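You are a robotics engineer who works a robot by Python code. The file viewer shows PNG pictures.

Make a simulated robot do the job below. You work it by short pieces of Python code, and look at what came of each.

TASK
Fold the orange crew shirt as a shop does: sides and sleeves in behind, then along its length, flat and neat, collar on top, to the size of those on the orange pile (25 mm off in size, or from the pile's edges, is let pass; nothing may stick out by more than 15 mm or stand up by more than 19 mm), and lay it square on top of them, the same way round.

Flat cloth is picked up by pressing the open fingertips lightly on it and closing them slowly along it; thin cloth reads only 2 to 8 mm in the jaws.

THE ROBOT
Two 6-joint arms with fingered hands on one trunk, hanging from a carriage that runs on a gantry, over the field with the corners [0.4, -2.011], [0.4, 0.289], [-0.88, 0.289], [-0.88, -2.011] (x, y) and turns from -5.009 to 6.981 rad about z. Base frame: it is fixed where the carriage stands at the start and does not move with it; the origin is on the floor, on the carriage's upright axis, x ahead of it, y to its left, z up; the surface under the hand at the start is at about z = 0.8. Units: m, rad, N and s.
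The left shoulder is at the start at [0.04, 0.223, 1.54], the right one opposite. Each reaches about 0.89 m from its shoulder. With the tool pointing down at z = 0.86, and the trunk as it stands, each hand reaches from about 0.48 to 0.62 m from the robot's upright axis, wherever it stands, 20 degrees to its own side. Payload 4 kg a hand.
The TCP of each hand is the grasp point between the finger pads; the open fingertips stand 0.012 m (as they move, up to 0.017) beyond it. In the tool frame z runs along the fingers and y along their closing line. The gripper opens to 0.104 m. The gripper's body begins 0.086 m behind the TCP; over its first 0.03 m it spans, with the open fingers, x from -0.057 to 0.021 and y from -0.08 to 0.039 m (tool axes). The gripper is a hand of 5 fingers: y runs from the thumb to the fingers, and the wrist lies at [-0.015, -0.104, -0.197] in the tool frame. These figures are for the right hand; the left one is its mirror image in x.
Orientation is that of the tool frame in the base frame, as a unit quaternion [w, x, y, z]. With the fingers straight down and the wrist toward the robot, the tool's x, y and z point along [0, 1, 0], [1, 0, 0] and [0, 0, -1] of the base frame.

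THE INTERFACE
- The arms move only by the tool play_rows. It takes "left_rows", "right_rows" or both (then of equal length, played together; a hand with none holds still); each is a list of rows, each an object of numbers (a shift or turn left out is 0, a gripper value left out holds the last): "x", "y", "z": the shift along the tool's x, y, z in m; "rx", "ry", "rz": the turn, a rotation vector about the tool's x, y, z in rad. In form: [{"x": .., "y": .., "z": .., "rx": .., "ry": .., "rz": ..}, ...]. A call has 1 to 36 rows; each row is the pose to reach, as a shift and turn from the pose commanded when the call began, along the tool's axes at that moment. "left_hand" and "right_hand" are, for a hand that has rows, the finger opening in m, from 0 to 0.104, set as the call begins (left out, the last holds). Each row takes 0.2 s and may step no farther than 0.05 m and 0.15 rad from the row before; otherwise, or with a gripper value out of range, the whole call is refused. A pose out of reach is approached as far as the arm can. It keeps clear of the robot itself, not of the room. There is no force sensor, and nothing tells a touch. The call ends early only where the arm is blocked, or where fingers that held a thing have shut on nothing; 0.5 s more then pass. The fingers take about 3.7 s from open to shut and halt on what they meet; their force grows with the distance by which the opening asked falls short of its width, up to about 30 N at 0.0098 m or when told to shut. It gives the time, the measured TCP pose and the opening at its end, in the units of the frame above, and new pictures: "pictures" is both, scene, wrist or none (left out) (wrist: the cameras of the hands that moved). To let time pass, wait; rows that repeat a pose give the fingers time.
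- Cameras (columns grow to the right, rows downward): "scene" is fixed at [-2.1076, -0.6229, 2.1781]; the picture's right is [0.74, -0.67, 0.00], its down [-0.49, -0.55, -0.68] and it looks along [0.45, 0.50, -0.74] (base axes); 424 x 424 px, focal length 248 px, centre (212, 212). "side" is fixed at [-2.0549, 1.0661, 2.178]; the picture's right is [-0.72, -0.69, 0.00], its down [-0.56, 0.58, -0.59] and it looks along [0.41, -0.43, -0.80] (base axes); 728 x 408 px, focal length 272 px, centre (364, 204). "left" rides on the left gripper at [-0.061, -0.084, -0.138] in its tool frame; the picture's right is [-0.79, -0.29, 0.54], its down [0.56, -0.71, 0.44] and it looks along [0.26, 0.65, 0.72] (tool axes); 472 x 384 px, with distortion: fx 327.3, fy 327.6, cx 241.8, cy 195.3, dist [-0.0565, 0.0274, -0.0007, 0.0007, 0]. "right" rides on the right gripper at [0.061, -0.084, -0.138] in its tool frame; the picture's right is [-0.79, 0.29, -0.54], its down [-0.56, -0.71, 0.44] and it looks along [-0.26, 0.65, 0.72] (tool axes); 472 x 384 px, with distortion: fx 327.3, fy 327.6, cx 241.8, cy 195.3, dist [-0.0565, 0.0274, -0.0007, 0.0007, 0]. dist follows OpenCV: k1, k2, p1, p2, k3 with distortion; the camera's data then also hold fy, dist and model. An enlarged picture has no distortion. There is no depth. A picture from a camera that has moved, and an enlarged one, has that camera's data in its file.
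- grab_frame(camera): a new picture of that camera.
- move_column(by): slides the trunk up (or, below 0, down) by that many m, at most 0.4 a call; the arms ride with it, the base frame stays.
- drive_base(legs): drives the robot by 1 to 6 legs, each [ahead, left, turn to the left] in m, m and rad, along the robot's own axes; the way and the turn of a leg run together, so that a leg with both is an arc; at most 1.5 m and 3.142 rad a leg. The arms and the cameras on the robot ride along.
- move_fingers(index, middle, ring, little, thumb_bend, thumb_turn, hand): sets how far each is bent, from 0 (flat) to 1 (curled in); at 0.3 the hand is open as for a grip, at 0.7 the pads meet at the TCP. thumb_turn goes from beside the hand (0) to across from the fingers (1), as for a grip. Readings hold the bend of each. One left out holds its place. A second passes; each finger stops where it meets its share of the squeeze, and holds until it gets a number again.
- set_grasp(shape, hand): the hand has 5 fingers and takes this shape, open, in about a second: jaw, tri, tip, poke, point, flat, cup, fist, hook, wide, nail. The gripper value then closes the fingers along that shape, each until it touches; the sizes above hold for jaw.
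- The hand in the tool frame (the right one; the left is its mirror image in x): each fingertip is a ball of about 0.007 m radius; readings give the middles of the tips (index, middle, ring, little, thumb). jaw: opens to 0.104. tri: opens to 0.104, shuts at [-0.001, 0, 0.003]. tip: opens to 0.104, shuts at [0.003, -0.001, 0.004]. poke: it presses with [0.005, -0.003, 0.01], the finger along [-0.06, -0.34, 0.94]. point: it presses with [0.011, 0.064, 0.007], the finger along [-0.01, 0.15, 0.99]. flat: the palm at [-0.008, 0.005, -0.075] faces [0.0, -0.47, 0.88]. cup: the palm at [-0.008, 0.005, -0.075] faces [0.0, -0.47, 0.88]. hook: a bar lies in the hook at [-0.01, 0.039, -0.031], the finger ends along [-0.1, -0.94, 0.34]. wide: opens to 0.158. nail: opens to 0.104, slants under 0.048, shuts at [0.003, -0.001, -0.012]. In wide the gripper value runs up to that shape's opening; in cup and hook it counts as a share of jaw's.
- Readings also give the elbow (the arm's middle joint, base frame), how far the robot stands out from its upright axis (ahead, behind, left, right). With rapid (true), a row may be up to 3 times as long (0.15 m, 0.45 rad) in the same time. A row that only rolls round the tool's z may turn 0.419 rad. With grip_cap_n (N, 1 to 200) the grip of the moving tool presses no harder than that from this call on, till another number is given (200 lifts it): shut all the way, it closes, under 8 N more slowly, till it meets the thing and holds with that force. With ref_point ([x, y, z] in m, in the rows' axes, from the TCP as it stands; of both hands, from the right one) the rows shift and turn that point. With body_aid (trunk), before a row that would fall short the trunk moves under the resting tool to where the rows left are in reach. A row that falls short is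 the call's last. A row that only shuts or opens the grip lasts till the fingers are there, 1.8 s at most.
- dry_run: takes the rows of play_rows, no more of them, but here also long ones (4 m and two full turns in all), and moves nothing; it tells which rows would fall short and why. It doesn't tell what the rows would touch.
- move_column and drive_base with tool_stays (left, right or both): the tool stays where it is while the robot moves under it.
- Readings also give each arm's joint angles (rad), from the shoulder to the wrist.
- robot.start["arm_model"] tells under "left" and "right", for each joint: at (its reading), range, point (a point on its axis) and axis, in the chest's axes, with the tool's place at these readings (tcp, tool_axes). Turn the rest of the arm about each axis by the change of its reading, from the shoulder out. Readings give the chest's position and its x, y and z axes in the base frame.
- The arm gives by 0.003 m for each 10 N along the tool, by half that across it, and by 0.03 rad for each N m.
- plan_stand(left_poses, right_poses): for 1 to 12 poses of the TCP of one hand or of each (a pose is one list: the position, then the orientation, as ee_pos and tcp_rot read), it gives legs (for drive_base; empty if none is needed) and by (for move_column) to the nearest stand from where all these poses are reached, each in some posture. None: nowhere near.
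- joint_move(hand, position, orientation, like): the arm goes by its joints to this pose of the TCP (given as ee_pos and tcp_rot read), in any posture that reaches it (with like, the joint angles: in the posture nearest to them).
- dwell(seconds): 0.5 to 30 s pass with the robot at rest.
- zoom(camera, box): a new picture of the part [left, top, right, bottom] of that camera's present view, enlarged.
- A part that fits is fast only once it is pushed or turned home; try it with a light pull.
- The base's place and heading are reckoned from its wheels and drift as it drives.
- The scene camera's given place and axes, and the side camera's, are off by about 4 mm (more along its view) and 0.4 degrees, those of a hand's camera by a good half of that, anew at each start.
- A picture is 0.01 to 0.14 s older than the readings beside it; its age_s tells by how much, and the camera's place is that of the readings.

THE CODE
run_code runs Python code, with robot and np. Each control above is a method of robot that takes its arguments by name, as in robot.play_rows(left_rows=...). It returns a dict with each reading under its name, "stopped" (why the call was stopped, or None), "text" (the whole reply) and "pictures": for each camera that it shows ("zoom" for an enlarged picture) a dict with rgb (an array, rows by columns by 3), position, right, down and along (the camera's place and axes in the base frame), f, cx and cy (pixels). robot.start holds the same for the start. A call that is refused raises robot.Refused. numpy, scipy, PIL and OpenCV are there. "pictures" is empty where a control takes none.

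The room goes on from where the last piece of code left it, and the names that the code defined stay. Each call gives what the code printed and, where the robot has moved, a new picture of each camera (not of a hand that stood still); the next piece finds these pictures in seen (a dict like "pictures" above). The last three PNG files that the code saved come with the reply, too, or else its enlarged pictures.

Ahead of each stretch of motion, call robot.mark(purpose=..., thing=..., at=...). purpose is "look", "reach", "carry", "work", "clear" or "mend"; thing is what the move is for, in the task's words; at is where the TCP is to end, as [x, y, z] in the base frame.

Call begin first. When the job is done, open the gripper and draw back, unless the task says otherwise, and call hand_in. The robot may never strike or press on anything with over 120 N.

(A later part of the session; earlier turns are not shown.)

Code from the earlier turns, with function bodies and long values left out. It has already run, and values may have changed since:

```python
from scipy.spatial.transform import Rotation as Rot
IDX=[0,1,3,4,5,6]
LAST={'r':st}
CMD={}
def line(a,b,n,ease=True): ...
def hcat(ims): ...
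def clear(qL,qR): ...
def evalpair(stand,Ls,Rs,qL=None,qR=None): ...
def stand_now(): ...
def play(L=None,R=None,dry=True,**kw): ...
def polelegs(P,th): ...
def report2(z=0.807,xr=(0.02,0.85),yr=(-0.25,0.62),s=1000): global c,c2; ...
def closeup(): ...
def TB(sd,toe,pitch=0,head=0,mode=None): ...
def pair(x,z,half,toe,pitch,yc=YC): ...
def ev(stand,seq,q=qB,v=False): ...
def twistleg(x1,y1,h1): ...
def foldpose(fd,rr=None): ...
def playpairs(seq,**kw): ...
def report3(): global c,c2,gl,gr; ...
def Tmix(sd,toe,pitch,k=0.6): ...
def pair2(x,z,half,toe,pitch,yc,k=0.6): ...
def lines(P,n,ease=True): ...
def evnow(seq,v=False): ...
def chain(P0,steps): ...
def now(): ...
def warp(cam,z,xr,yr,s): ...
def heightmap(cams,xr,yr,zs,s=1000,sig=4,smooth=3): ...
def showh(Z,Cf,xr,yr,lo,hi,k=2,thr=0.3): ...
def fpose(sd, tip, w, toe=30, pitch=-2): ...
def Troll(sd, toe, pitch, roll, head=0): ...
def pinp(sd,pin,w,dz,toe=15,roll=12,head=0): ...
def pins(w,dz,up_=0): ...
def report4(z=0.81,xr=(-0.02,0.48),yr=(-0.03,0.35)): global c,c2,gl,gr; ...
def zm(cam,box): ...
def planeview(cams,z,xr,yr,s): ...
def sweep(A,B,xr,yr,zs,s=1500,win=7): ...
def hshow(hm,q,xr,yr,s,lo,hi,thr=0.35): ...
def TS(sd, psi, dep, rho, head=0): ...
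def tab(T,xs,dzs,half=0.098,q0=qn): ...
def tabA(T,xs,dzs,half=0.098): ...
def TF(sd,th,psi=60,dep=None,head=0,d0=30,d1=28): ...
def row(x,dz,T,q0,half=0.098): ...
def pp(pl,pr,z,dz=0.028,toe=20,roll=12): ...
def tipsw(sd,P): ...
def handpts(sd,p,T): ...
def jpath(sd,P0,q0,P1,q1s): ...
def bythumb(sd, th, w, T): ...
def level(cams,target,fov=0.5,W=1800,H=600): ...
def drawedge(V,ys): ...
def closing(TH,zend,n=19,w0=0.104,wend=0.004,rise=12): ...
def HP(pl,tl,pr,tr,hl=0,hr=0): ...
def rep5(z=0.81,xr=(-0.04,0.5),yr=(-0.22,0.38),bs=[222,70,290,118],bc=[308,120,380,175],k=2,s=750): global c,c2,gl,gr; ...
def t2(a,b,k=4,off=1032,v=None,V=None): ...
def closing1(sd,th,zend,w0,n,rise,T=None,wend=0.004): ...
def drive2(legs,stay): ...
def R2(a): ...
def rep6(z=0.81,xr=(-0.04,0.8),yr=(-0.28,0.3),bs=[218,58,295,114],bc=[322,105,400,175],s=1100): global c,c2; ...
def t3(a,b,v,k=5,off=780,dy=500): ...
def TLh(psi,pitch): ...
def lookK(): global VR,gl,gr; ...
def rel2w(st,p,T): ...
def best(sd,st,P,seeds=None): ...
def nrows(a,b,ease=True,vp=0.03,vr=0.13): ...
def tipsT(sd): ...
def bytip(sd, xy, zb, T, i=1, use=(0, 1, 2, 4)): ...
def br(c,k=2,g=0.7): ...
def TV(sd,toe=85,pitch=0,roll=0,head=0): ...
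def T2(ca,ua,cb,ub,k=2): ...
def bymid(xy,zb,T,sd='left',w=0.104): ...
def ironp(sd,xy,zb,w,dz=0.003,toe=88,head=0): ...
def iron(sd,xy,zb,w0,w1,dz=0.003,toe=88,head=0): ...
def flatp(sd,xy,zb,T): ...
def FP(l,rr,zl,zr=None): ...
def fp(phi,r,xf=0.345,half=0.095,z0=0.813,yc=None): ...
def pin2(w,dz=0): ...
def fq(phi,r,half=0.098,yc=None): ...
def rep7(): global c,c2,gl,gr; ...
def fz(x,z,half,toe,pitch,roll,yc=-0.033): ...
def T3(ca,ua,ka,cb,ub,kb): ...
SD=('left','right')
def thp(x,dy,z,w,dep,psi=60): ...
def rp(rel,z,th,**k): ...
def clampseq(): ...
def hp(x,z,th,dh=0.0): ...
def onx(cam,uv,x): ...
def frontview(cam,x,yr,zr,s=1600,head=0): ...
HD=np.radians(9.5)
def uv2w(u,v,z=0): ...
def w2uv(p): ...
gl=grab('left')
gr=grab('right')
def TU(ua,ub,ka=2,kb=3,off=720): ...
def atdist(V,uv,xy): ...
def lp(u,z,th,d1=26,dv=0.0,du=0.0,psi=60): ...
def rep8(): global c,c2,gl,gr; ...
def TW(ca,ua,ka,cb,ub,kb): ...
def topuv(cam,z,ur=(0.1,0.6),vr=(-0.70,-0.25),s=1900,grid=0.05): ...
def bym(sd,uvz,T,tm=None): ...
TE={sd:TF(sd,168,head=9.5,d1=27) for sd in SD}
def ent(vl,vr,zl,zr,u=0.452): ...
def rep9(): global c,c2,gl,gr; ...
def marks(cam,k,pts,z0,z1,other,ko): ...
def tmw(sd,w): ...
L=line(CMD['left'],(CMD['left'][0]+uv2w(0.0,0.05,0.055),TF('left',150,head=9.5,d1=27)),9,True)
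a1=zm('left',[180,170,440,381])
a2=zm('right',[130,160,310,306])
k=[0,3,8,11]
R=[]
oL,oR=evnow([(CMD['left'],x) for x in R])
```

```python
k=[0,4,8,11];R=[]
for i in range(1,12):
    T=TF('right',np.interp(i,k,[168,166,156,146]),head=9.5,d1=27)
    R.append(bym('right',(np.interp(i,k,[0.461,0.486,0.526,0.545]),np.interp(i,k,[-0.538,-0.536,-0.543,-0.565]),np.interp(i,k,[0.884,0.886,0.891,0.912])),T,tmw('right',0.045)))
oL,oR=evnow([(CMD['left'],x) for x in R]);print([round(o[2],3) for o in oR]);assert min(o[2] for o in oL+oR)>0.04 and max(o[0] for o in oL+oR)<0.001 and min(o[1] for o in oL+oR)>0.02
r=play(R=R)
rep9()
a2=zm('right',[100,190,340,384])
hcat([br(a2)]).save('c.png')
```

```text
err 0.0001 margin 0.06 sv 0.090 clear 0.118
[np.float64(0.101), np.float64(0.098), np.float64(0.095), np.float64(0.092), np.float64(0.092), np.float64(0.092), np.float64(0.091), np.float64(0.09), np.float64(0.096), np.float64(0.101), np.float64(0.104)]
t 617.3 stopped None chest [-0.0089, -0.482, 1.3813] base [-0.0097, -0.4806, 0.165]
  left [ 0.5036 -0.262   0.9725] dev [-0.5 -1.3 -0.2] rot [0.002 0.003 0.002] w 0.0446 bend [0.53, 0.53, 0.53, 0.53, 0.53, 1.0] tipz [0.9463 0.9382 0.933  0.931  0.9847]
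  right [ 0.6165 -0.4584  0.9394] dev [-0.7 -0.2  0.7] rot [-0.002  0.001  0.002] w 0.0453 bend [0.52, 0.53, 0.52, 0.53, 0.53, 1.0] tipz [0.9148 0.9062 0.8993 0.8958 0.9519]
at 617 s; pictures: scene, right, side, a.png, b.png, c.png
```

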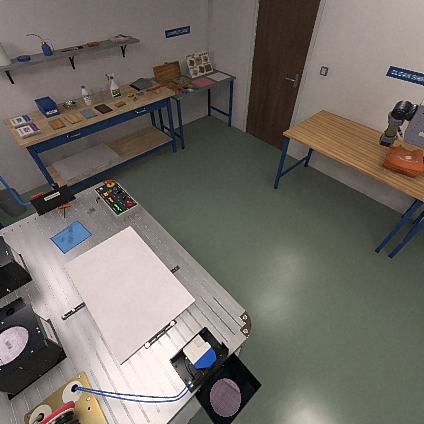

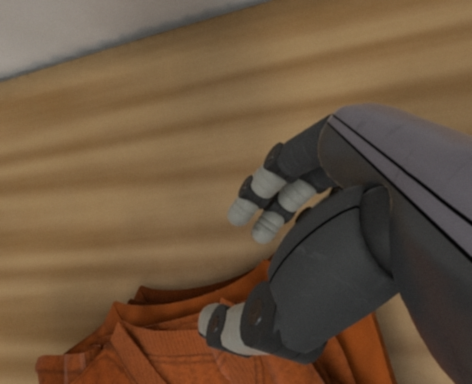

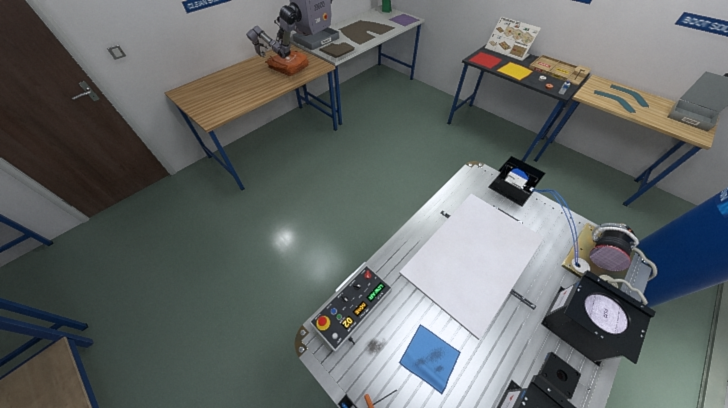

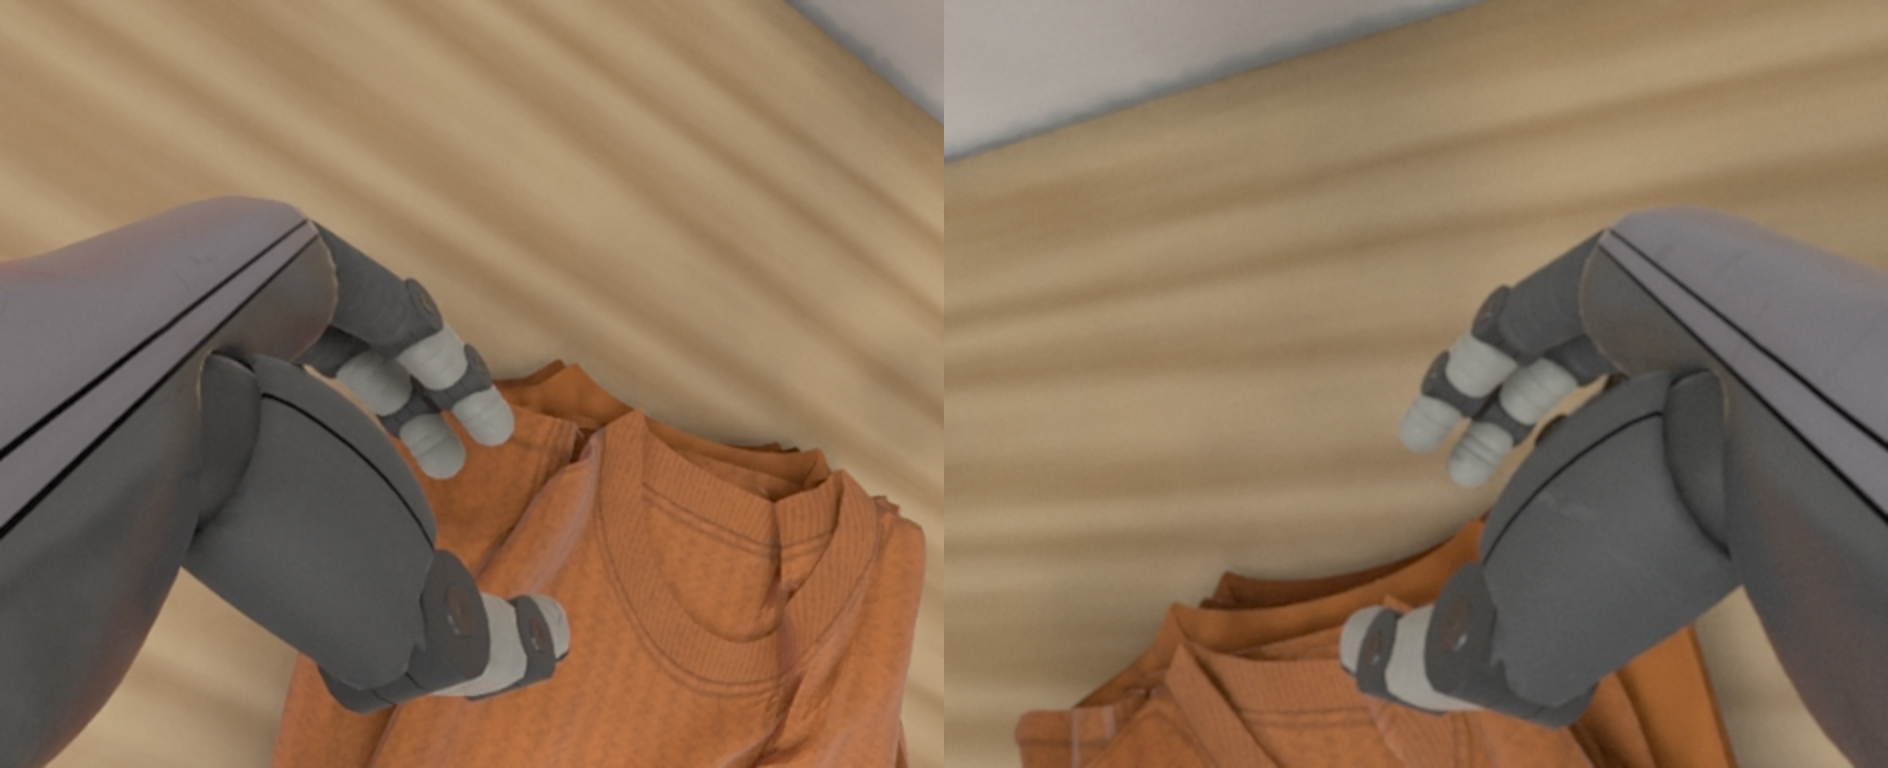

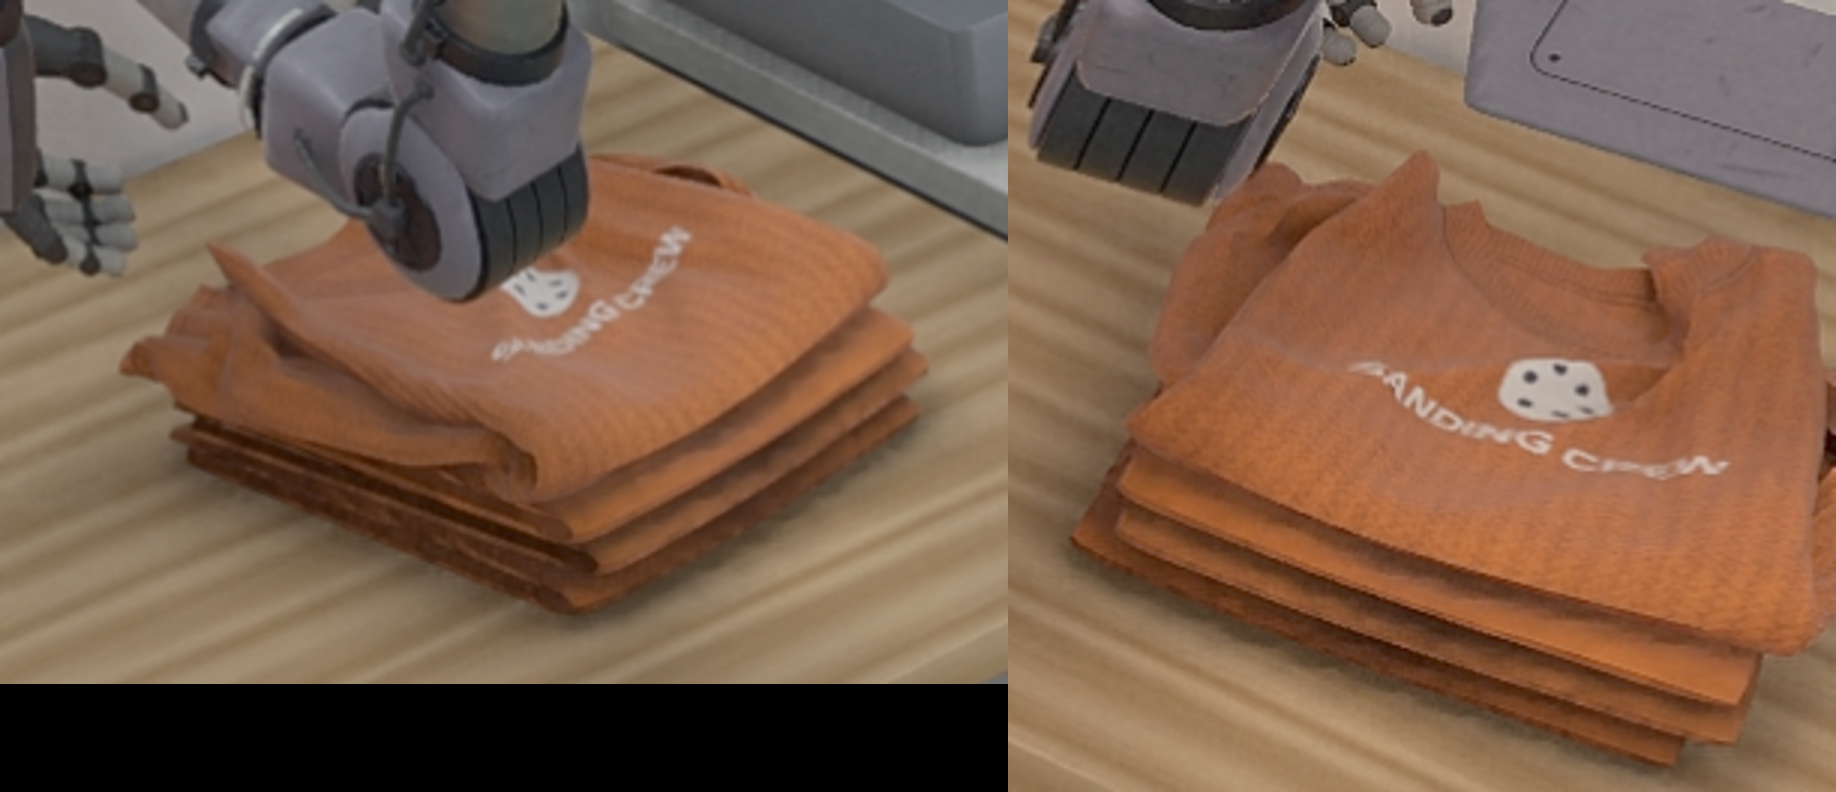

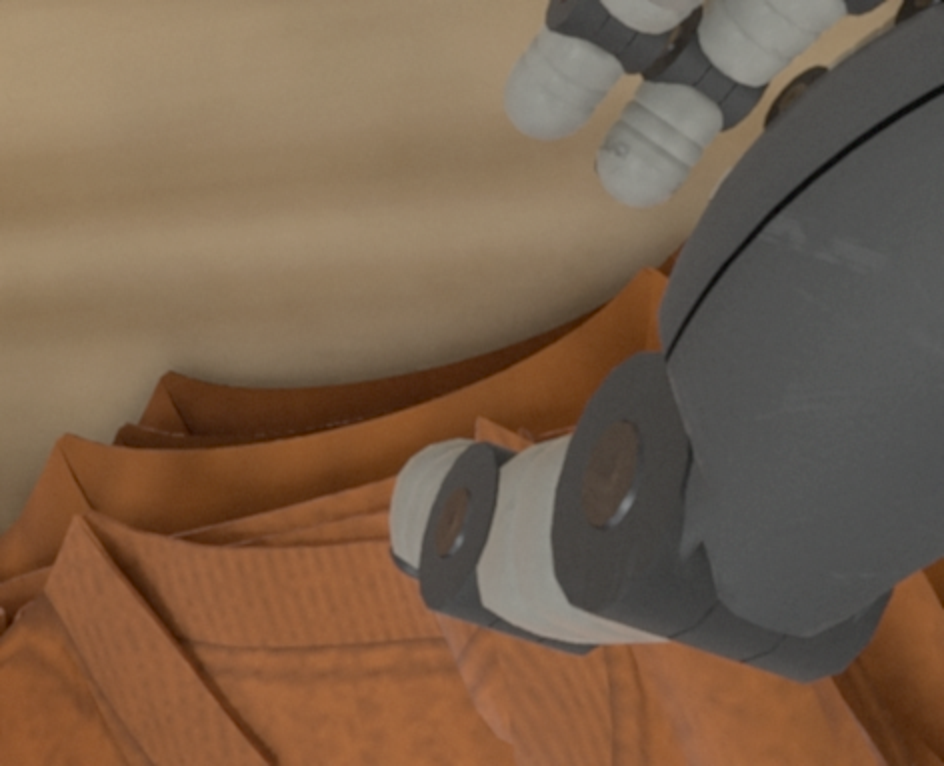

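```python
def PV(sd,u,v,z,toe,pitch,roll=0):return (uv2w(u,v,z),Troll(sd,toe,pitch,roll,9.5))
def PF(sd,u,v,z,th,**k):return (uv2w(u,v,z),TF(sd,th,head=9.5,**k))
roll1=[([PF('left',0.46,-0.30,1.03,90),PF('right',0.48,-0.60,1.03,90)],8,False),
       ([PF('left',0.45,-0.28,1.03,35,dep=40),PF('right',0.46,-0.54,1.03,35,dep=45)],8,False),
       ([PV('left',0.46,-0.26,0.98,75,35),PV('right',0.45,-0.44,0.99,80,15)],8,True)]
key=[([PV('left',0.46,-0.26,0.98,75,35),PV('right',0.46,-0.395,0.89,80,10)],4,False),
     ([PV('left',0.46,-0.28,0.96,75,35),PV('right',0.43,-0.46,0.98,80,35)],4,False),
     ([PV('left',0.47,-0.385,0.877,75,15),PV('right',0.43,-0.47,0.98,80,35)],4,False),
     ([PV('left',0.49,-0.43,0.88,75,30),PV('right',0.43,-0.47,0.98,80,35)],4,False),
     ([PV('left',0.46,-0.24,0.98,75,35),PV('right',0.46,-0.35,0.895,80,10)],4,False),
     ([PV('left',0.46,-0.36,0.885,75,10),PV('right',0.46,-0.545,0.895,75,5)],4,False)]
S=chain(now(),roll1+key)
qL0,qR0=LAST['r']['left_joint angles'],LAST['r']['right_joint angles']
for ub,vb,cz in((-0.088,-0.474,1.3813),(-0.088,-0.44,1.3813),(-0.06,-0.474,1.3813),(-0.088,-0.474,1.35)):
    b=uv2w(ub,vb);e,oL,oR=evalpair((b[0],b[1],HD,cz),[s[0] for s in S],[s[1] for s in S],qL0,qR0)
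    print(ub,vb,cz,np.round(e,3))
    for i in (7,15,23,27,31,35,39,43,47):print('  ',i,np.round(oL[i][:3],3),np.round(oR[i][:3],3),round(clear(oL[i][3],oR[i][3]),3),oL[i][3][IDX].round(2),oR[i][3][IDX].round(2))
```

```text
-0.088 -0.474 1.3813 [ 0.064 -0.152  0.072 -0.016]
   7 [0.    0.483 0.11 ] [0.    0.315 0.116] 0.23 [ 0.18  0.29  1.81  1.12 -1.11  0.43] [ 0.24  0.13  1.76  0.96 -1.16  0.42]
   15 [0.    0.595 0.113] [0.    0.227 0.127] 0.181 [ 0.32  0.4   1.63  1.49 -1.31 -0.51] [ 0.38  0.01  1.66  1.05 -1.46 -0.42]
   23 [0.    0.539 0.097] [ 0.    -0.124  0.128] 0.083 [ 0.41  0.39  1.36  1.59 -1.47 -1.31] [ 0.46 -0.37  1.49  0.53 -1.66 -1.14]
   27 [0.    0.539 0.097] [ 0.005 -0.134  0.093] 0.052 [ 0.41  0.39  1.36  1.59 -1.47 -1.31] [ 0.53 -0.4   1.05  0.43 -1.33 -1.28]
   31 [0.    0.554 0.096] [0.    0.037 0.122] 0.092 [ 0.4   0.33  1.34  1.54 -1.45 -1.34] [ 0.32 -0.16  1.57  1.06 -1.51 -1.21]
   35 [0.    0.191 0.102] [0.    0.063 0.122] 0.014 [ 0.45 -0.05  1.23  0.83 -1.42 -1.31] [ 0.32 -0.13  1.57  1.08 -1.51 -1.21]
   39 [0.    0.232 0.072] [0.    0.063 0.122] -0.001 [ 0.52 -0.03  1.01  1.14 -1.3  -1.5 ] [ 0.32 -0.13  1.57  1.08 -1.51 -1.21]
   43 [0.    0.524 0.093] [ 0.064 -0.122  0.084] 0.075 [ 0.42  0.42  1.32  1.62 -1.48 -1.34] [ 0.57 -0.4   0.96  0.37 -1.26 -1.25]
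   47 [0.    0.194 0.114] [0.    0.061 0.121] 0.078 [ 0.42 -0.04  1.32  0.75 -1.5  -1.26] [ 0.44 -0.18  1.33  0.53 -1.52 -1.21]
-0.088 -0.44 1.3813 [ 0.022 -0.132  0.072 -0.016]
   7 [0.    0.371 0.114] [0.    0.421 0.112] 0.23 [ 0.18  0.18  1.83  1.01 -1.15  0.44] [ 0.24  0.23  1.74  1.07 -1.14  0.41]
   15 [0.    0.502 0.117] [0.    0.325 0.126] 0.181 [ 0.31  0.31  1.67  1.39 -1.32 -0.47] [ 0.38  0.11  1.66  1.15 -1.45 -0.42]
   23 [0.    0.535 0.103] [ 0.    -0.047  0.131] 0.083 [ 0.39  0.32  1.42  1.51 -1.45 -1.27] [ 0.46 -0.29  1.54  0.61 -1.69 -1.13]
   27 [0.    0.535 0.103] [ 0.    -0.092  0.1  ] 0.049 [ 0.39  0.32  1.42  1.51 -1.45 -1.27] [ 0.51 -0.35  1.12  0.47 -1.39 -1.29]
   31 [0.    0.478 0.101] [0.    0.126 0.122] 0.092 [ 0.38  0.26  1.39  1.46 -1.44 -1.31] [ 0.32 -0.07  1.58  1.15 -1.52 -1.2 ]
   35 [0.    0.121 0.103] [0.    0.153 0.122] 0.014 [ 0.45 -0.12  1.21  0.76 -1.4  -1.3 ] [ 0.32 -0.04  1.58  1.17 -1.52 -1.2 ]
   39 [0.    0.17  0.072] [0.    0.153 0.122] -0.001 [ 0.53 -0.1   1.    1.08 -1.26 -1.49] [ 0.32 -0.04  1.58  1.17 -1.52 -1.2 ]
   43 [0.    0.548 0.1  ] [ 0.022 -0.132  0.092] 0.041 [ 0.4   0.36  1.39  1.56 -1.46 -1.29] [ 0.54 -0.4   1.04  0.41 -1.33 -1.26]
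   47 [0.    0.12  0.115] [0.    0.135 0.121] 0.078 [ 0.43 -0.11  1.31  0.68 -1.48 -1.25] [ 0.44 -0.1   1.35  0.6  -1.55 -1.21]
-0.06 -0.474 1.3813 [ 0.096 -0.186  0.09  -0.016]
   7 [0.    0.515 0.108] [0.    0.327 0.115] 0.23 [ 0.09  0.33  1.91  1.13 -1.09  0.46] [ 0.16  0.14  1.87  0.96 -1.16  0.45]
   15 [0.    0.635 0.116] [0.    0.201 0.129] 0.181 [ 0.22  0.45  1.74  1.53 -1.27 -0.48] [ 0.3   0.01  1.78  1.05 -1.48 -0.39]
   23 [0.    0.574 0.106] [ 0.005 -0.185  0.128] 0.087 [ 0.31  0.43  1.5   1.63 -1.43 -1.27] [ 0.38 -0.4   1.61  0.49 -1.71 -1.15]
   27 [0.    0.574 0.106] [ 0.033 -0.17   0.111] 0.075 [ 0.31  0.43  1.5   1.63 -1.43 -1.27] [ 0.42 -0.4   1.21  0.37 -1.4  -1.28]
   31 [0.    0.555 0.105] [0.    0.011 0.126] 0.092 [ 0.3   0.36  1.47  1.57 -1.43 -1.3 ] [ 0.24 -0.18  1.68  1.04 -1.54 -1.19]
   35 [0.    0.154 0.117] [0.    0.04  0.126] 0.014 [ 0.35 -0.05  1.37  0.82 -1.46 -1.28] [ 0.24 -0.15  1.69  1.07 -1.54 -1.19]
   39 [0.    0.189 0.09 ] [0.    0.04  0.126] -0.001 [ 0.41 -0.04  1.19  1.12 -1.33 -1.44] [ 0.24 -0.15  1.69  1.07 -1.54 -1.19]
   43 [0.    0.563 0.102] [ 0.096 -0.162  0.106] 0.101 [ 0.32  0.47  1.46  1.67 -1.44 -1.3 ] [ 0.45 -0.4   1.14  0.3  -1.34 -1.25]
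   47 [0.    0.16  0.128] [0.    0.014 0.133] 0.078 [ 0.33 -0.04  1.46  0.74 -1.53 -1.23] [ 0.35 -0.19  1.46  0.51 -1.57 -1.2 ]
-0.088 -0.474 1.35 [ 0.085 -0.153  0.088 -0.016]
   7 [0.    0.502 0.113] [0.    0.321 0.119] 0.23 [ 0.19  0.31  1.88  1.1  -1.15  0.52] [ 0.26  0.13  1.83  0.94 -1.21  0.49]
   15 [0.    0.625 0.117] [0.    0.234 0.13 ] 0.181 [ 0.33  0.43  1.7   1.5  -1.32 -0.42] [ 0.4   0.01  1.73  1.04 -1.5  -0.34]
   23 [0.    0.538 0.104] [ 0.    -0.135  0.129] 0.083 [ 0.41  0.41  1.46  1.6  -1.47 -1.22] [ 0.49 -0.39  1.55  0.52 -1.72 -1.09]
   27 [0.    0.538 0.104] [ 0.024 -0.138  0.105] 0.068 [ 0.41  0.41  1.46  1.6  -1.47 -1.22] [ 0.52 -0.4   1.16  0.39 -1.42 -1.23]
   31 [0.    0.549 0.104] [0.    0.028 0.126] 0.092 [ 0.39  0.35  1.44  1.55 -1.46 -1.25] [ 0.33 -0.17  1.65  1.04 -1.56 -1.13]
   35 [0.    0.184 0.114] [0.    0.056 0.127] 0.014 [ 0.44 -0.05  1.34  0.82 -1.49 -1.24] [ 0.33 -0.15  1.65  1.07 -1.56 -1.13]
   39 [0.    0.215 0.088] [0.    0.056 0.127] -0.001 [ 0.49 -0.04  1.16  1.1  -1.35 -1.39] [ 0.33 -0.15  1.65  1.07 -1.56 -1.13]
   43 [0.    0.526 0.1  ] [ 0.085 -0.128  0.099] 0.092 [ 0.42  0.45  1.42  1.64 -1.48 -1.25] [ 0.55 -0.4   1.08  0.33 -1.36 -1.2 ]
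   47 [0.    0.191 0.124] [0.    0.052 0.129] 0.078 [ 0.42 -0.04  1.42  0.74 -1.57 -1.19] [ 0.45 -0.19  1.42  0.52 -1.61 -1.16]
at 617 s; pictures: none, as the robot has not moved
```

```python
roll1=[([PF('left',0.46,-0.32,1.02,95),PF('right',0.50,-0.60,1.02,95)],7,False),
       ([PF('left',0.455,-0.34,1.02,45,dep=48),PF('right',0.475,-0.59,1.02,45,dep=48)],8,False),
       ([PV('left',0.465,-0.36,0.965,42,8,8),PV('right',0.475,-0.565,0.965,42,8,8)],8,True)]
S=chain(now(),roll1)
key=chain(S[-1],[([PV('left',0.465,-0.38,0.89,40,5,8),PV('right',0.485,-0.525,0.89,40,5,8)],4,False)])
oL,oR=evnow(S+key);print([round(o[1],2) for o in oR],[round(o[1],2) for o in oL])
from itertools import pairwise
print(max(Rot.from_matrix(a[i][1].T@b[i][1]).magnitude() for a,b in pairwise([now()]+S) for i in(0,1)),min(handpts(sd,*s[i])[:,2].min() for s in S for i,sd in enumerate(SD)))
```

```text
err 0.0000 margin -0.05 sv 0.113 clear 0.055
[np.float64(0.15), np.float64(0.16), np.float64(0.17), np.float64(0.19), np.float64(0.22), np.float64(0.25), np.float64(0.29), np.float64(0.31), np.float64(0.33), np.float64(0.35), np.float64(0.36), np.float64(0.37), np.float64(0.38), np.float64(0.38), np.float64(0.38), np.float64(0.36), np.float64(0.32), np.float64(0.27), np.float64(0.22), np.float64(0.16), np.float64(0.11), np.float64(0.06), np.float64(0.02), np.float64(-0.0), np.float64(-0.02), np.float64(-0.04), np.float64(-0.05)] [np.float64(0.19), np.float64(0.21), np.float64(0.24), np.float64(0.27), np.float64(0.31), np.float64(0.35), np.float64(0.4), np.float64(0.41), np.float64(0.42), np.float64(0.42), np.float64(0.42), np.float64(0.42), np.float64(0.42), np.float64(0.42), np.float64(0.42), np.float64(0.4), np.float64(0.36), np.float64(0.32), np.float64(0.27), np.float64(0.21), np.float64(0.16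), np.float64(0.11), np.float64(0.08), np.float64(0.06), np.float64(0.04), np.float64(0.03), np.float64(0.01)]
0.11922033893908854 0.8927969198178997
at 617 s; pictures: none, as the robot has not moved
```

```python
qL1,qR1=oL[17][3],oR[17][3]
for toe,pitch,roll in((50,15,10),(60,10,5),(60,20,5),(70,10,0),(70,20,0),(45,20,15),(35,25,20),(85,10,0),(85,20,0)):
    K=[PV('left',0.465,-0.38,0.89,toe,pitch,roll),PV('right',0.485,-0.525,0.89,toe,pitch,roll)]
    s_=chain(S[17],[(K,5,False)]);e,a_,b_=evalpair(stand_now(),[s[0] for s in s_],[s[1] for s in s_],qL1,qR1)
    T=K[1][1];tips=np.array([[0.008,0.03,0.004],[-0.01,0.03,0.004],[-0.028,0.03,0],[-0.05,0.028,-0.015],[0,-0.03,0.003]])
    print(toe,pitch,roll,np.round(e,3),round(a_[-1][1],2),round(b_[-1][1],2),(tips@T.T)[:,2].round(3))
```

```text
50 15 10 [0.    0.065 0.116 0.056] 0.13 0.06 [ 0.005  0.002  0.003  0.013 -0.011]
60 10 5 [0.    0.059 0.113 0.048] 0.12 0.06 [ 0.002  0.     0.003  0.015 -0.008]
60 20 5 [0.    0.11  0.108 0.054] 0.18 0.11 [ 0.007  0.006  0.008  0.02  -0.013]
70 10 0 [0.    0.072 0.109 0.043] 0.13 0.07 [ 0.001  0.001  0.005  0.02  -0.008]
70 20 0 [0.    0.134 0.103 0.049] 0.2 0.13 [ 0.007  0.007  0.01   0.024 -0.013]
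45 20 15 [0.    0.097 0.109 0.061] 0.17 0.1 [ 0.009  0.004  0.003  0.011 -0.013]
35 25 20 [0.    0.091 0.103 0.067] 0.19 0.09 [ 0.012  0.006  0.004  0.009 -0.015]
85 10 0 [0.    0.149 0.082 0.036] 0.2 0.15 [ 0.001  0.001  0.005  0.02  -0.008]
85 20 0 [0.    0.222 0.071 0.042] 0.27 0.22 [ 0.007  0.007  0.01   0.024 -0.013]
at 617 s; pictures: none, as the robot has not moved
```

```python
S=chain(now(),roll1[:2]+[([PV('left',0.46,-0.35,0.965,55,17,8),PV('right',0.475,-0.565,0.965,55,17,8)],7,True)])
oL,oR=evnow(S);assert min(o[2] for o in oL+oR)>0.04 and max(o[0] for o in oL+oR)<0.001 and min(o[1] for o in oL+oR)>0.02
robot.mark(purpose='mend',thing='orange crew shirt, shoulders (peel the upper half back)',at=PV('left',0.465,-0.38,0.89,55,17,8)[0].tolist())
r=playpairs(S,lh=0.055,rh=0.055)
rep9();hcat([topuv(g,0.88,(0.25,0.56),s=2000) for g in(gl,gr)]).save('u.png')
```

```text
err 0.0000 margin 0.15 sv 0.113 clear 0.124
t 622.2 stopped None chest [-0.0088, -0.4819, 1.3814] base [-0.0097, -0.4806, 0.165]
  left [ 0.5115 -0.2696  0.965 ] dev [ 0.  -0.3  0. ] rot [-0.003 -0.001  0.003] w 0.0531 bend [0.49, 0.49, 0.49, 0.49, 0.51, 1.0] tipz [0.9656 0.9634 0.9641 0.9736 0.9457]
  right [ 0.5617 -0.4791  0.9653] dev [-0.  -0.2  0.3] rot [-0.004 -0.001  0.001] w 0.0543 bend [0.49, 0.49, 0.49, 0.49, 0.49, 1.0] tipz [0.9658 0.9634 0.9643 0.9732 0.9449]
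at 622 s; pictures: scene, right, left, side, a.png, b.png, u.png
```

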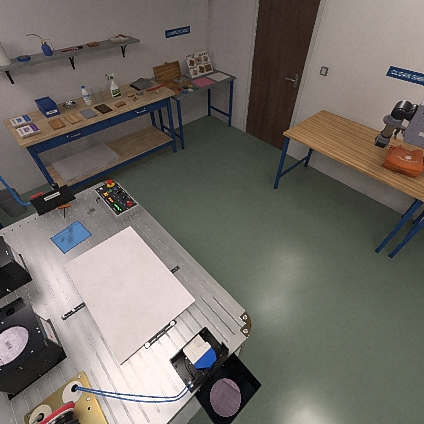

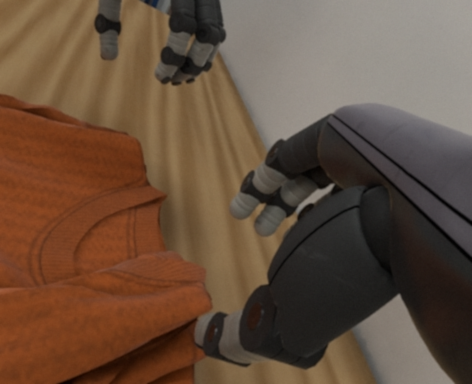

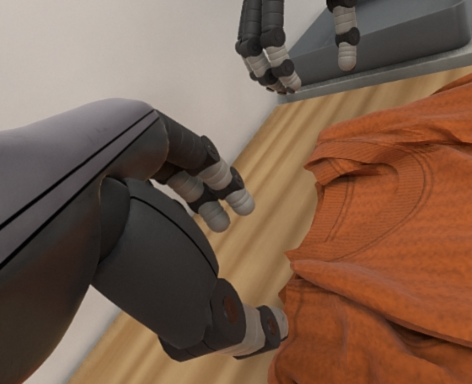

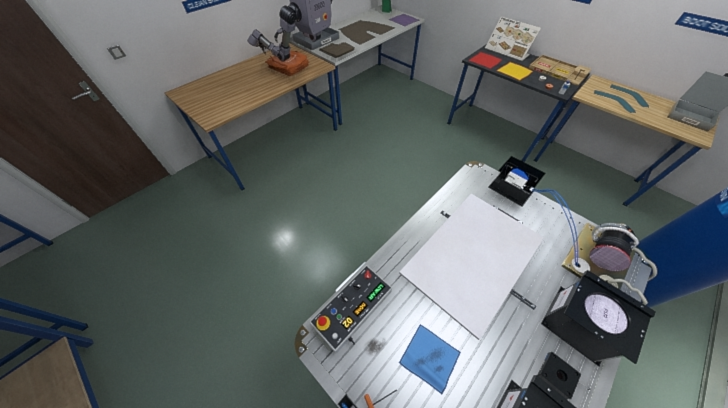

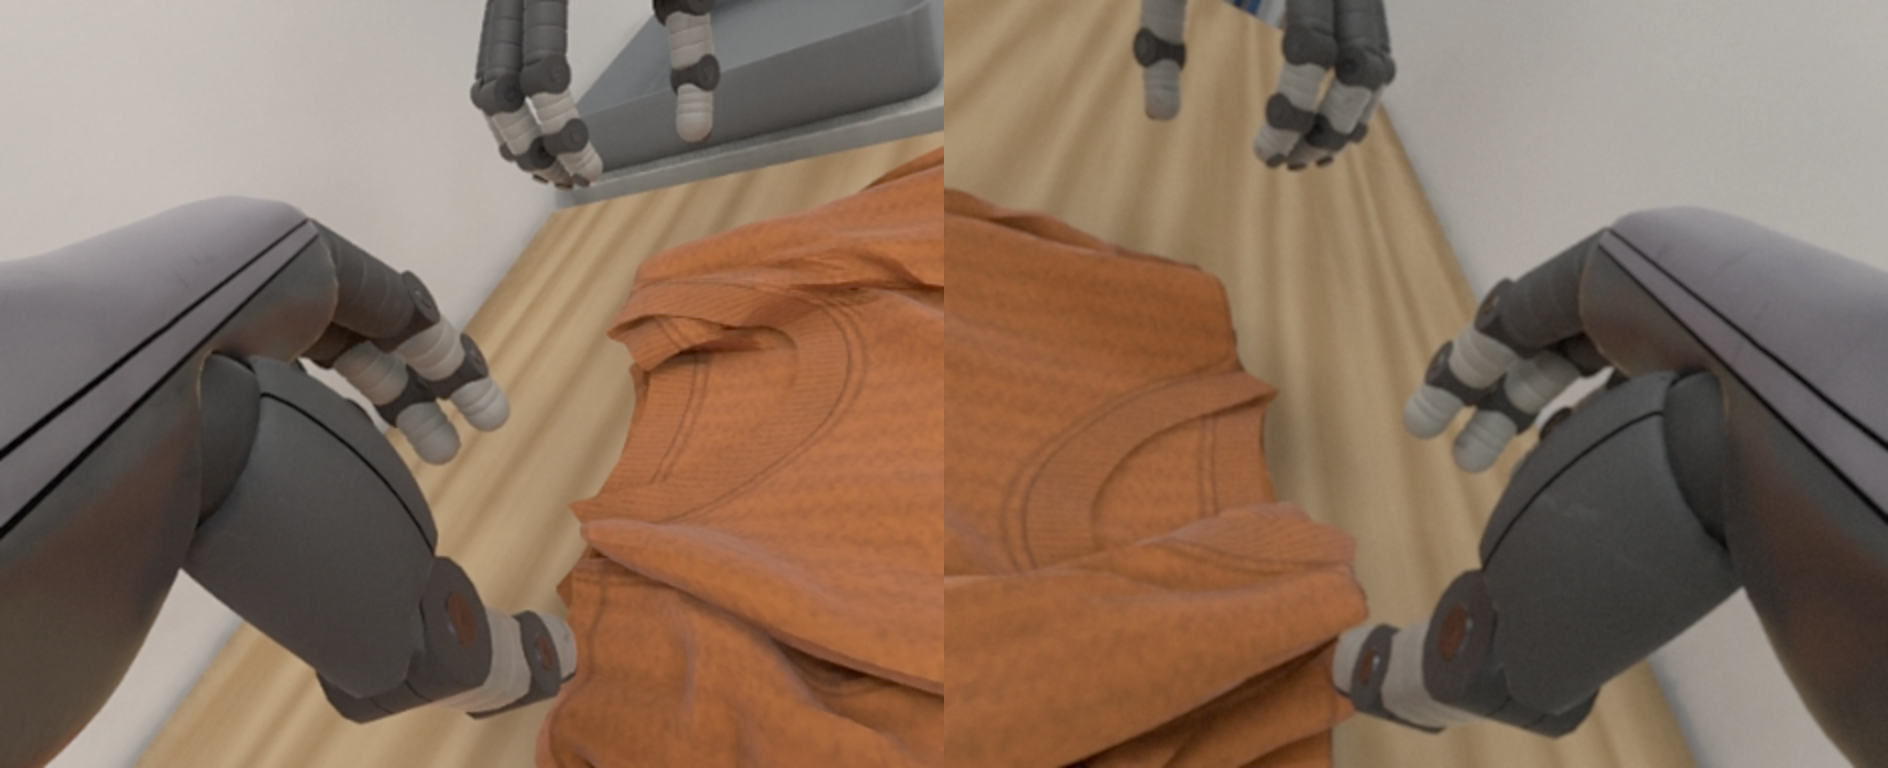

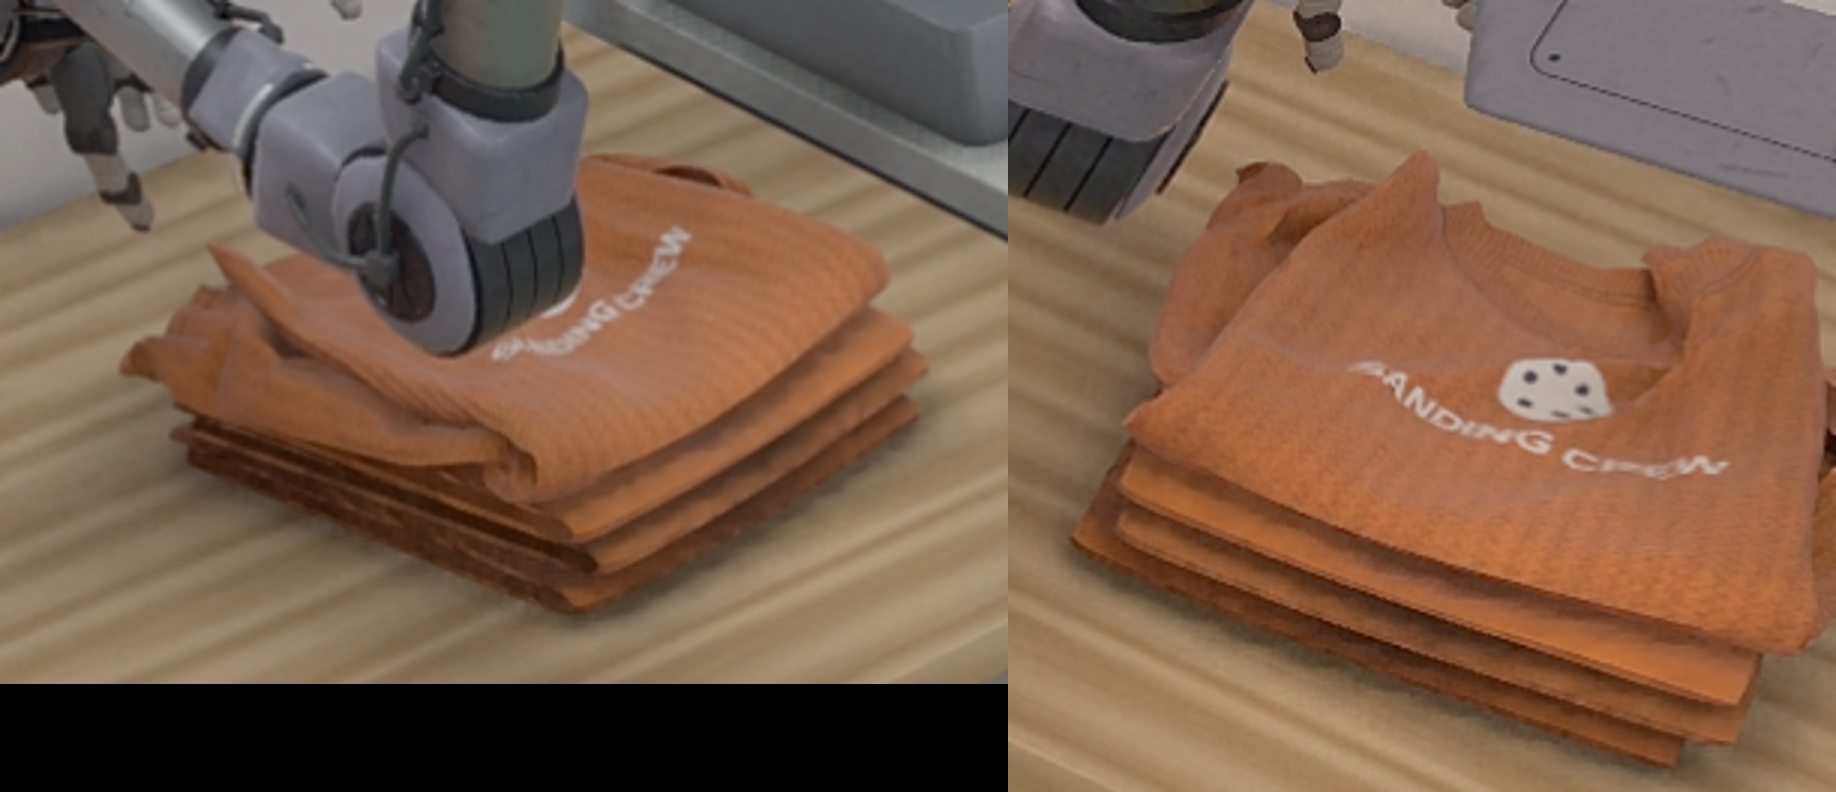

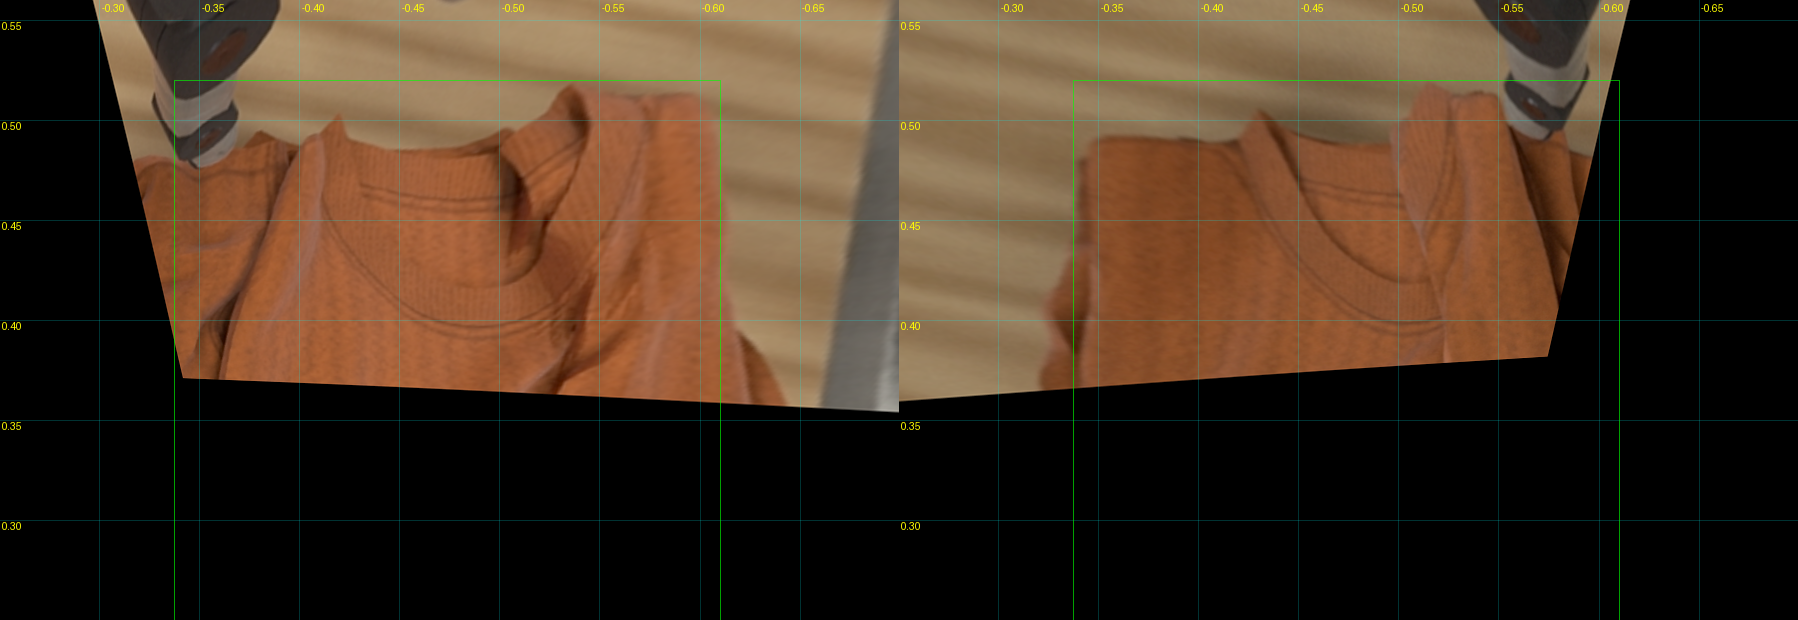

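```python
for nm,a_,b_ in(('L corner',(583,525),(1218,280)),('L tip',(570,505),(1278,390)),('R tip',(607,335),(1292,503)),('R neck',(635,283),(1353,565)),('R corner',(655,255),(1367,610)),('front rib',(862,340),(1025,520))):
    print(nm,TW(gl,a_,2,gr,(b_[0]-944,b_[1]),2))
a1=zm('left',[270,230,460,384]);a2=zm('right',[40,230,230,384])
hcat([br(a1),br(a2)]).save('a.png')
a3=zm('left',[290,100,430,214]);a4=zm('right',[40,100,180,214])
hcat([br(a3),br(a4)]).save('b.png')
```

```text
L corner (array([ 0.473 , -0.3901,  0.908 ]), array([0.0001, 0.0001]))
L tip (array([ 0.5076, -0.4243,  0.874 ]), array([0.001, 0.001]))
R tip (array([ 0.4929, -0.5052,  0.8977]), array([0.0077, 0.0077]))
R neck (array([ 0.494 , -0.5413,  0.9049]), array([0.0014, 0.0014]))
R corner (array([ 0.4885, -0.5607,  0.908 ]), array([0.0037, 0.0037]))
front rib (array([ 0.3956, -0.5032,  0.8794]), array([0.0032, 0.0032]))
at 622 s; pictures: a.png, b.png
```

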